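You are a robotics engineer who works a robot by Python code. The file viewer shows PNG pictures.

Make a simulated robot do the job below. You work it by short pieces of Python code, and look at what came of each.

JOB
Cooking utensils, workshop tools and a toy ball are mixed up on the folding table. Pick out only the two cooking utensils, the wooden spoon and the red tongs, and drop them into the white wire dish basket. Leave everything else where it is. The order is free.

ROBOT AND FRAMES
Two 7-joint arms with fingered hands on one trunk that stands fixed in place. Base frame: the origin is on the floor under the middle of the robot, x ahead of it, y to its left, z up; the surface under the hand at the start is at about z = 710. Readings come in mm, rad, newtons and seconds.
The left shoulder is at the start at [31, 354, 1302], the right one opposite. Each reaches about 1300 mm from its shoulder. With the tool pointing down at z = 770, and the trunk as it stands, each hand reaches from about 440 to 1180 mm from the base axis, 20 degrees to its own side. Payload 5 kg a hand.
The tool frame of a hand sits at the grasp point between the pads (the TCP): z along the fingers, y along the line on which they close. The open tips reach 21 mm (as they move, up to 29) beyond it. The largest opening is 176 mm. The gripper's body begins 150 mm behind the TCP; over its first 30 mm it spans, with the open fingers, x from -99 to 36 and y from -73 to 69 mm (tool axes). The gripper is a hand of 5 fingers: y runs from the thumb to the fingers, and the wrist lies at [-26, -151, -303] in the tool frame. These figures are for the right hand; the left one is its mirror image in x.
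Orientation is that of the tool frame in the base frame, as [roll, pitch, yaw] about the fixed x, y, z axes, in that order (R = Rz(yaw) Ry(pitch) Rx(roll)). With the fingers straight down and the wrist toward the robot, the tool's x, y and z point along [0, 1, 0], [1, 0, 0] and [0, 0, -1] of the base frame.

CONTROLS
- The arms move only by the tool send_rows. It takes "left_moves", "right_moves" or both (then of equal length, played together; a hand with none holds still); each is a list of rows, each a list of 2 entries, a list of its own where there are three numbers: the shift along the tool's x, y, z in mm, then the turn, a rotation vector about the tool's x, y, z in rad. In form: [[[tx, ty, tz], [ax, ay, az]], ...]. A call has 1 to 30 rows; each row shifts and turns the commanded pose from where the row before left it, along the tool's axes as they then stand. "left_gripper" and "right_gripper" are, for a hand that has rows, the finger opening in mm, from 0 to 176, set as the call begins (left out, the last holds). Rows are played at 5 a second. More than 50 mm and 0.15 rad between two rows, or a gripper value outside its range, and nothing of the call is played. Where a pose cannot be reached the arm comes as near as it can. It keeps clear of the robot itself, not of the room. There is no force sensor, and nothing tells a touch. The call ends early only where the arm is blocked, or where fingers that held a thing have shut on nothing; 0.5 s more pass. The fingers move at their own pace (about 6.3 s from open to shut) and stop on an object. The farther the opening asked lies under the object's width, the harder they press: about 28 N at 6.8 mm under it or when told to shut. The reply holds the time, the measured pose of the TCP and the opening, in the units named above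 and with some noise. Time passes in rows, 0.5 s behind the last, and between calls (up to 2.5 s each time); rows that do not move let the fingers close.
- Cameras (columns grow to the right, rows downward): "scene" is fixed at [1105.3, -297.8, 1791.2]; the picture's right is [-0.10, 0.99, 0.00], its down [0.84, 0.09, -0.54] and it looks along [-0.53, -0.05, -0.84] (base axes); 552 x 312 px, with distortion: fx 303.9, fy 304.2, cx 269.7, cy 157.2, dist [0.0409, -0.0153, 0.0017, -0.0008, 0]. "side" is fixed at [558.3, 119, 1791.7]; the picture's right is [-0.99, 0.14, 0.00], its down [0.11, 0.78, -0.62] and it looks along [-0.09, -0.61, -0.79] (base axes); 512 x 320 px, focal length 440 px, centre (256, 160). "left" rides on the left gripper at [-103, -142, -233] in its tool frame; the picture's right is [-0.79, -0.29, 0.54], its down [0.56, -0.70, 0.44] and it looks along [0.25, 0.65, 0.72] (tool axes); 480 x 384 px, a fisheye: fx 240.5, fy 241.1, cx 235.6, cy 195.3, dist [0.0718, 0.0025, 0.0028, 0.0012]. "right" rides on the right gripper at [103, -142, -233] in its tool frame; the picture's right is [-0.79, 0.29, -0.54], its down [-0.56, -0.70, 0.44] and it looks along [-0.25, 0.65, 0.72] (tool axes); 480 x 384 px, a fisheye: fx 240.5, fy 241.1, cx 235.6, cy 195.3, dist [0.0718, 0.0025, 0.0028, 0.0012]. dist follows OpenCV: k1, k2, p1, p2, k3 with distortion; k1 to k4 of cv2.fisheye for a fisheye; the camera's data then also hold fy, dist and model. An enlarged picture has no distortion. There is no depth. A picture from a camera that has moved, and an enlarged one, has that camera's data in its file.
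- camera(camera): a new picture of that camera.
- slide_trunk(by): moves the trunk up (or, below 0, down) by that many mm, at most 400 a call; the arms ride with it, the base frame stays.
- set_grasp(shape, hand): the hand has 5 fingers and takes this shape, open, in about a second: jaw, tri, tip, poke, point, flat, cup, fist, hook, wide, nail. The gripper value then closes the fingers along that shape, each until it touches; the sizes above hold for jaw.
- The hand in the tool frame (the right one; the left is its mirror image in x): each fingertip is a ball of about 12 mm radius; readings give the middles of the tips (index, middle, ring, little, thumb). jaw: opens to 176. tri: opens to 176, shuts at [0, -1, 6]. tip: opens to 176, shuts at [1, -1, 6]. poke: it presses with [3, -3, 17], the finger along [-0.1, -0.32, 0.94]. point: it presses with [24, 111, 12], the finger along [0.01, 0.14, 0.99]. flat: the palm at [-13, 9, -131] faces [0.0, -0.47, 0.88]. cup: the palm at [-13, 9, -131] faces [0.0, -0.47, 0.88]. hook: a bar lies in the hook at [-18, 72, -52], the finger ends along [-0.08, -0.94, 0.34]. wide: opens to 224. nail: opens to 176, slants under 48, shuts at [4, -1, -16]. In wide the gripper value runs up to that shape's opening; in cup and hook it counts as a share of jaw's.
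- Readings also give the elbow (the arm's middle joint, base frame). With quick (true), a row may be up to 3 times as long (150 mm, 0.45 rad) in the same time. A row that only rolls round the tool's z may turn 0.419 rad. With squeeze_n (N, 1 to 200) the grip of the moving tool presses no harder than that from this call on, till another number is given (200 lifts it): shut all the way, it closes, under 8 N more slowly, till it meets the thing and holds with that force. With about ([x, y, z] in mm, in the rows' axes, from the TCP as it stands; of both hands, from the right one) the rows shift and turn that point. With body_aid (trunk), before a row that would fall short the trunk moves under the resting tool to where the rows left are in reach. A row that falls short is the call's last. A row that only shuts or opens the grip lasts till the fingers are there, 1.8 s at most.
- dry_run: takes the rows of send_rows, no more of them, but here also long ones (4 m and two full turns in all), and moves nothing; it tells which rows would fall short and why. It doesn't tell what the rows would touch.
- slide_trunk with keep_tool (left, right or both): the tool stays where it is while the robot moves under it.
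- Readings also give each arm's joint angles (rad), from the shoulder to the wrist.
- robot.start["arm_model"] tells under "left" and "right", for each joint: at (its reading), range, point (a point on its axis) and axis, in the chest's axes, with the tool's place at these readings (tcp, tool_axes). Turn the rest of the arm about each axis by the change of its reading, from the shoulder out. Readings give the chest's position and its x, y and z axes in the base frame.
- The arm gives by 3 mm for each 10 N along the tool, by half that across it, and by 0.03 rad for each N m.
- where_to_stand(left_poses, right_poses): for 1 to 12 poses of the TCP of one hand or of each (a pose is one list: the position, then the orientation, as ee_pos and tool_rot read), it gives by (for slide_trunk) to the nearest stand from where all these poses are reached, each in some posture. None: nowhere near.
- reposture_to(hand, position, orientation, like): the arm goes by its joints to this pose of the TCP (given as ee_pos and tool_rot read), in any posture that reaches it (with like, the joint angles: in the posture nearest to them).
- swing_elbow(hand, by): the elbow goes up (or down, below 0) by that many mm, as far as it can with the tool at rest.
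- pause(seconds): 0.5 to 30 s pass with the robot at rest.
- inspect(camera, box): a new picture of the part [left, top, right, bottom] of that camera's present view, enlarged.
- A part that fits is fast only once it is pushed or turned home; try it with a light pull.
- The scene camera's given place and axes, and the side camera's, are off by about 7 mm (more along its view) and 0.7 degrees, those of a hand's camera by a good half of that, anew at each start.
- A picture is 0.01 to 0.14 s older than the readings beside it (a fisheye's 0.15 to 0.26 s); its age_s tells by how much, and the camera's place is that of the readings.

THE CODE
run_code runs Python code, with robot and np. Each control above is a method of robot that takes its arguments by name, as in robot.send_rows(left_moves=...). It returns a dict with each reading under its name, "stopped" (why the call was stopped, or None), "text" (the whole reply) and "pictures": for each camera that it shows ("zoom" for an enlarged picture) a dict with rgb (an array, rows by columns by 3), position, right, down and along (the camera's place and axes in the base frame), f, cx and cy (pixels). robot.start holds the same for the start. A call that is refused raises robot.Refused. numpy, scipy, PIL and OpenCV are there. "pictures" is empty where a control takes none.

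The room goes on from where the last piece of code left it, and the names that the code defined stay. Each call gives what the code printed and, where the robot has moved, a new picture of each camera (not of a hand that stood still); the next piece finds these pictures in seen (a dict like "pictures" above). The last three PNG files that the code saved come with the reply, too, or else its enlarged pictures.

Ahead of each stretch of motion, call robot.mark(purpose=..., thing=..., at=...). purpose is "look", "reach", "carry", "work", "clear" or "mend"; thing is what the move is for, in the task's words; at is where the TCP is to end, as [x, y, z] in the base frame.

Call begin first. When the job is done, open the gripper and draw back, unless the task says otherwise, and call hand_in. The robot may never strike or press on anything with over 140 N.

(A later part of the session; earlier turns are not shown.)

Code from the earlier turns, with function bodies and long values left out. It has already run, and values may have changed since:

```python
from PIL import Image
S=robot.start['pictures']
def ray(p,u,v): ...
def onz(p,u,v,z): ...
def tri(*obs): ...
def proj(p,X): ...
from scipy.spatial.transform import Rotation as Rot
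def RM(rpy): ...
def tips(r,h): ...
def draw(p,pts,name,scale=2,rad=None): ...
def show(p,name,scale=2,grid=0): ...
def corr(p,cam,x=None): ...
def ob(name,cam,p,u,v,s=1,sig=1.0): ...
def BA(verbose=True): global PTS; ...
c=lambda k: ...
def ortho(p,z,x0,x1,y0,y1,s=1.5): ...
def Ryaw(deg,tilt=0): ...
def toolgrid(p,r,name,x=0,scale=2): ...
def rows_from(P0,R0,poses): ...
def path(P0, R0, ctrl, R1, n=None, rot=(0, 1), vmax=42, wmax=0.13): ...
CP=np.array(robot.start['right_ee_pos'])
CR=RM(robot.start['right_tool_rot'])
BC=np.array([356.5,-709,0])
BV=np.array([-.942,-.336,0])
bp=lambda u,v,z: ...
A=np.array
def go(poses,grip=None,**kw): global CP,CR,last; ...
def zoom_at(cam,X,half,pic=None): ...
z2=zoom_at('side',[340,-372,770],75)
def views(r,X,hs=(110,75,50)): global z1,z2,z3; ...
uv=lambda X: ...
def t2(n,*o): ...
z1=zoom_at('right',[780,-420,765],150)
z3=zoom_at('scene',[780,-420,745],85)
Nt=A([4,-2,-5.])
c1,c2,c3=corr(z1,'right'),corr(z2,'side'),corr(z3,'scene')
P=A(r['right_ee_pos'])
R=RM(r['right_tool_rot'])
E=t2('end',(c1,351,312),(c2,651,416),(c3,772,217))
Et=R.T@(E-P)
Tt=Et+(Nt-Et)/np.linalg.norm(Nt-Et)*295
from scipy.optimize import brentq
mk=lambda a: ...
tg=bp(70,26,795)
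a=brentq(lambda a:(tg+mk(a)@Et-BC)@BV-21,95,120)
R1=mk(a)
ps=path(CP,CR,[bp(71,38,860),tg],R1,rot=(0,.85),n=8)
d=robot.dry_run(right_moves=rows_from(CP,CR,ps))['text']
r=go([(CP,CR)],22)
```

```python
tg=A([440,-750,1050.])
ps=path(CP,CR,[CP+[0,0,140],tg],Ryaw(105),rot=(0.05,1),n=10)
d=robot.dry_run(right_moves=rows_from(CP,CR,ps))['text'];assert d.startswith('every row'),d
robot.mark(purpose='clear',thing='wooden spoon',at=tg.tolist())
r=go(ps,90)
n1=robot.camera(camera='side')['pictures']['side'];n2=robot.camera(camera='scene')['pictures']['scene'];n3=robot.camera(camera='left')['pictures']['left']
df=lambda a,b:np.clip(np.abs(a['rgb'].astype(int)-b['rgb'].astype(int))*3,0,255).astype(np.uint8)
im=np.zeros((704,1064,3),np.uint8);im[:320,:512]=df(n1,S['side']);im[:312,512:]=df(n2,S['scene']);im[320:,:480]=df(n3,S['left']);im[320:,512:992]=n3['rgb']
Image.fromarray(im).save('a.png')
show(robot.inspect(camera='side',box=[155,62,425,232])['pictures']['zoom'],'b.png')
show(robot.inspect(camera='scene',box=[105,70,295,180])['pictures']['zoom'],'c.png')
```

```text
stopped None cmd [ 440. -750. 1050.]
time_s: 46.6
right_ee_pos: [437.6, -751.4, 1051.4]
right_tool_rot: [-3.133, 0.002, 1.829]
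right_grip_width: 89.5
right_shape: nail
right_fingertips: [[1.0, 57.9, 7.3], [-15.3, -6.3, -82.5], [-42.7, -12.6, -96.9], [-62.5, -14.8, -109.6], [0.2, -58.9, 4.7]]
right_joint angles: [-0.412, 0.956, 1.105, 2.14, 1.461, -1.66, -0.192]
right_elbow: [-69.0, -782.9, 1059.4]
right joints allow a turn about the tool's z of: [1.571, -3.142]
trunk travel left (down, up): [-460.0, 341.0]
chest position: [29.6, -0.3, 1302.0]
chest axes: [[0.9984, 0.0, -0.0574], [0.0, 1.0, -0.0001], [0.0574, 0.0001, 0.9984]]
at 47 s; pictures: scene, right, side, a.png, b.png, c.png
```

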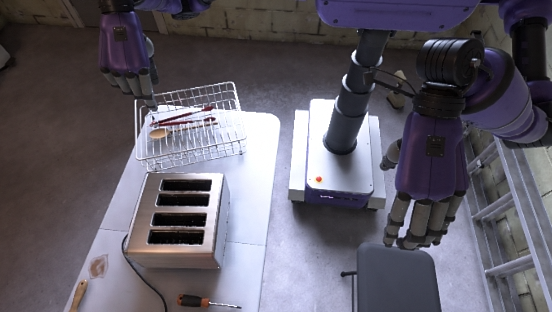

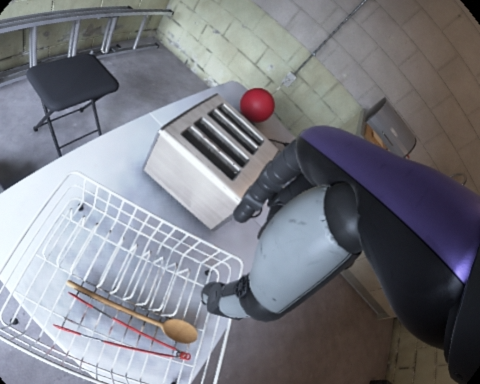

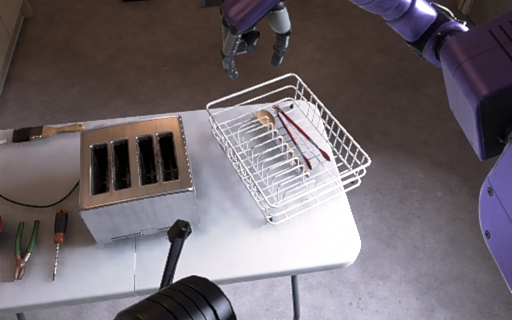

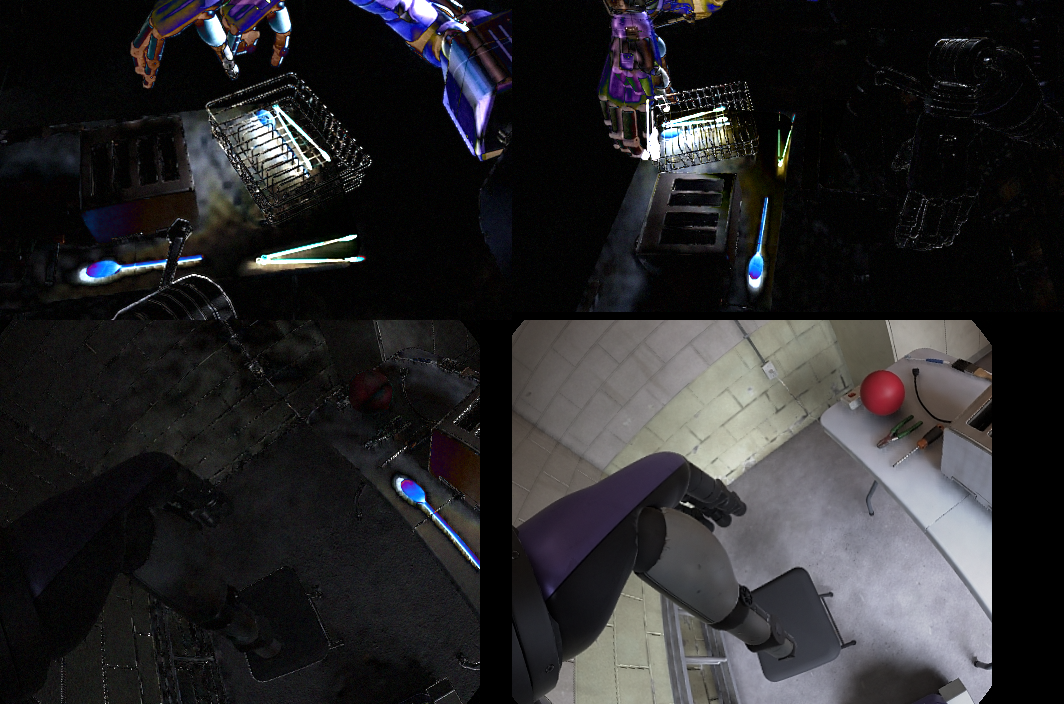

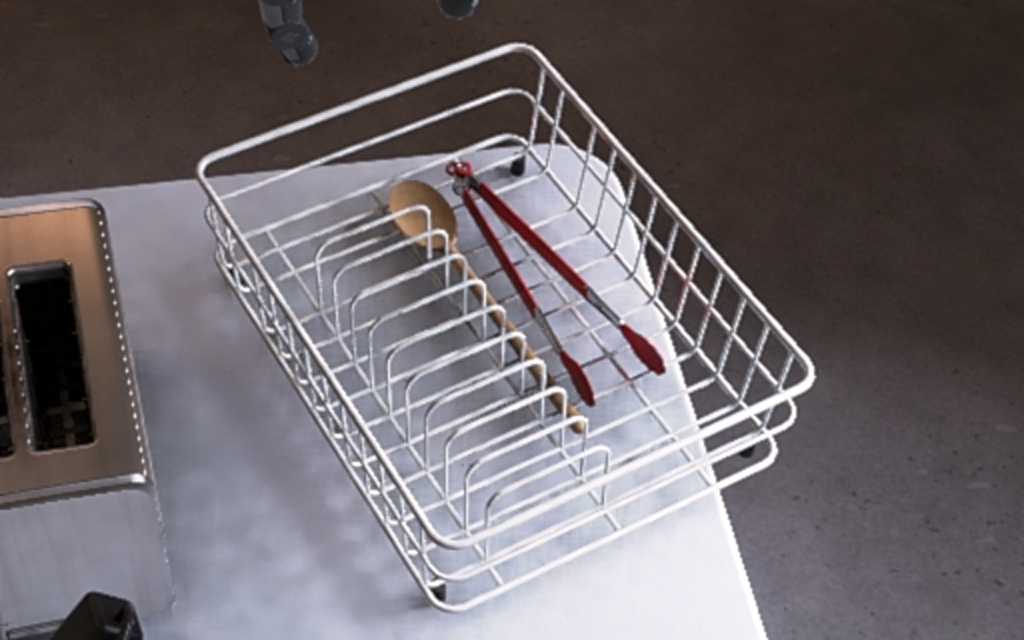

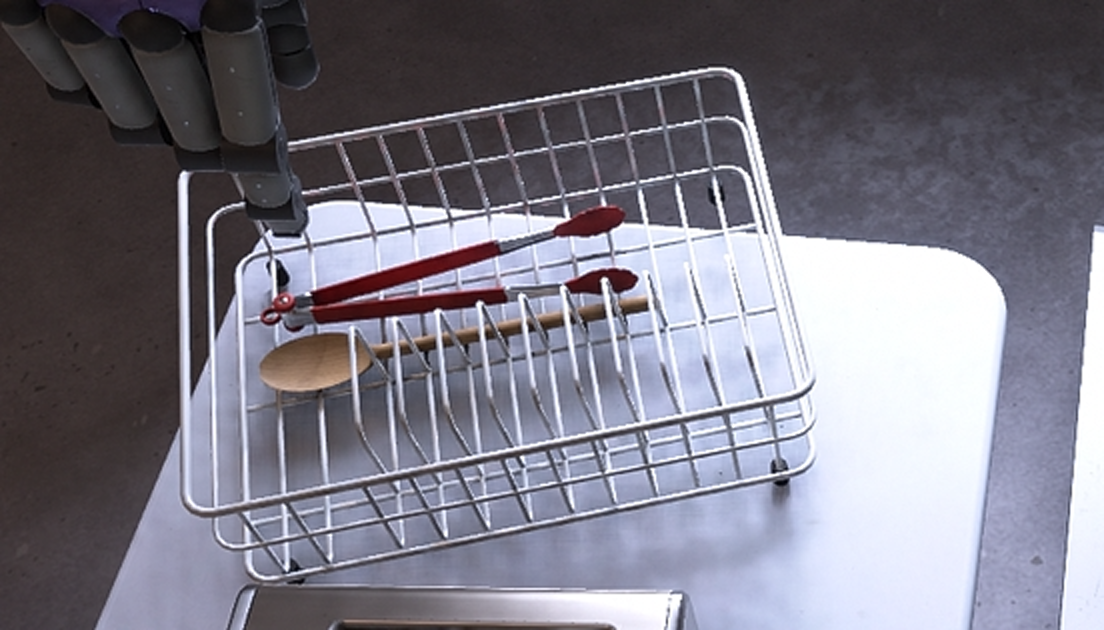

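Request:
hand_in()

```text
Handed in.
```

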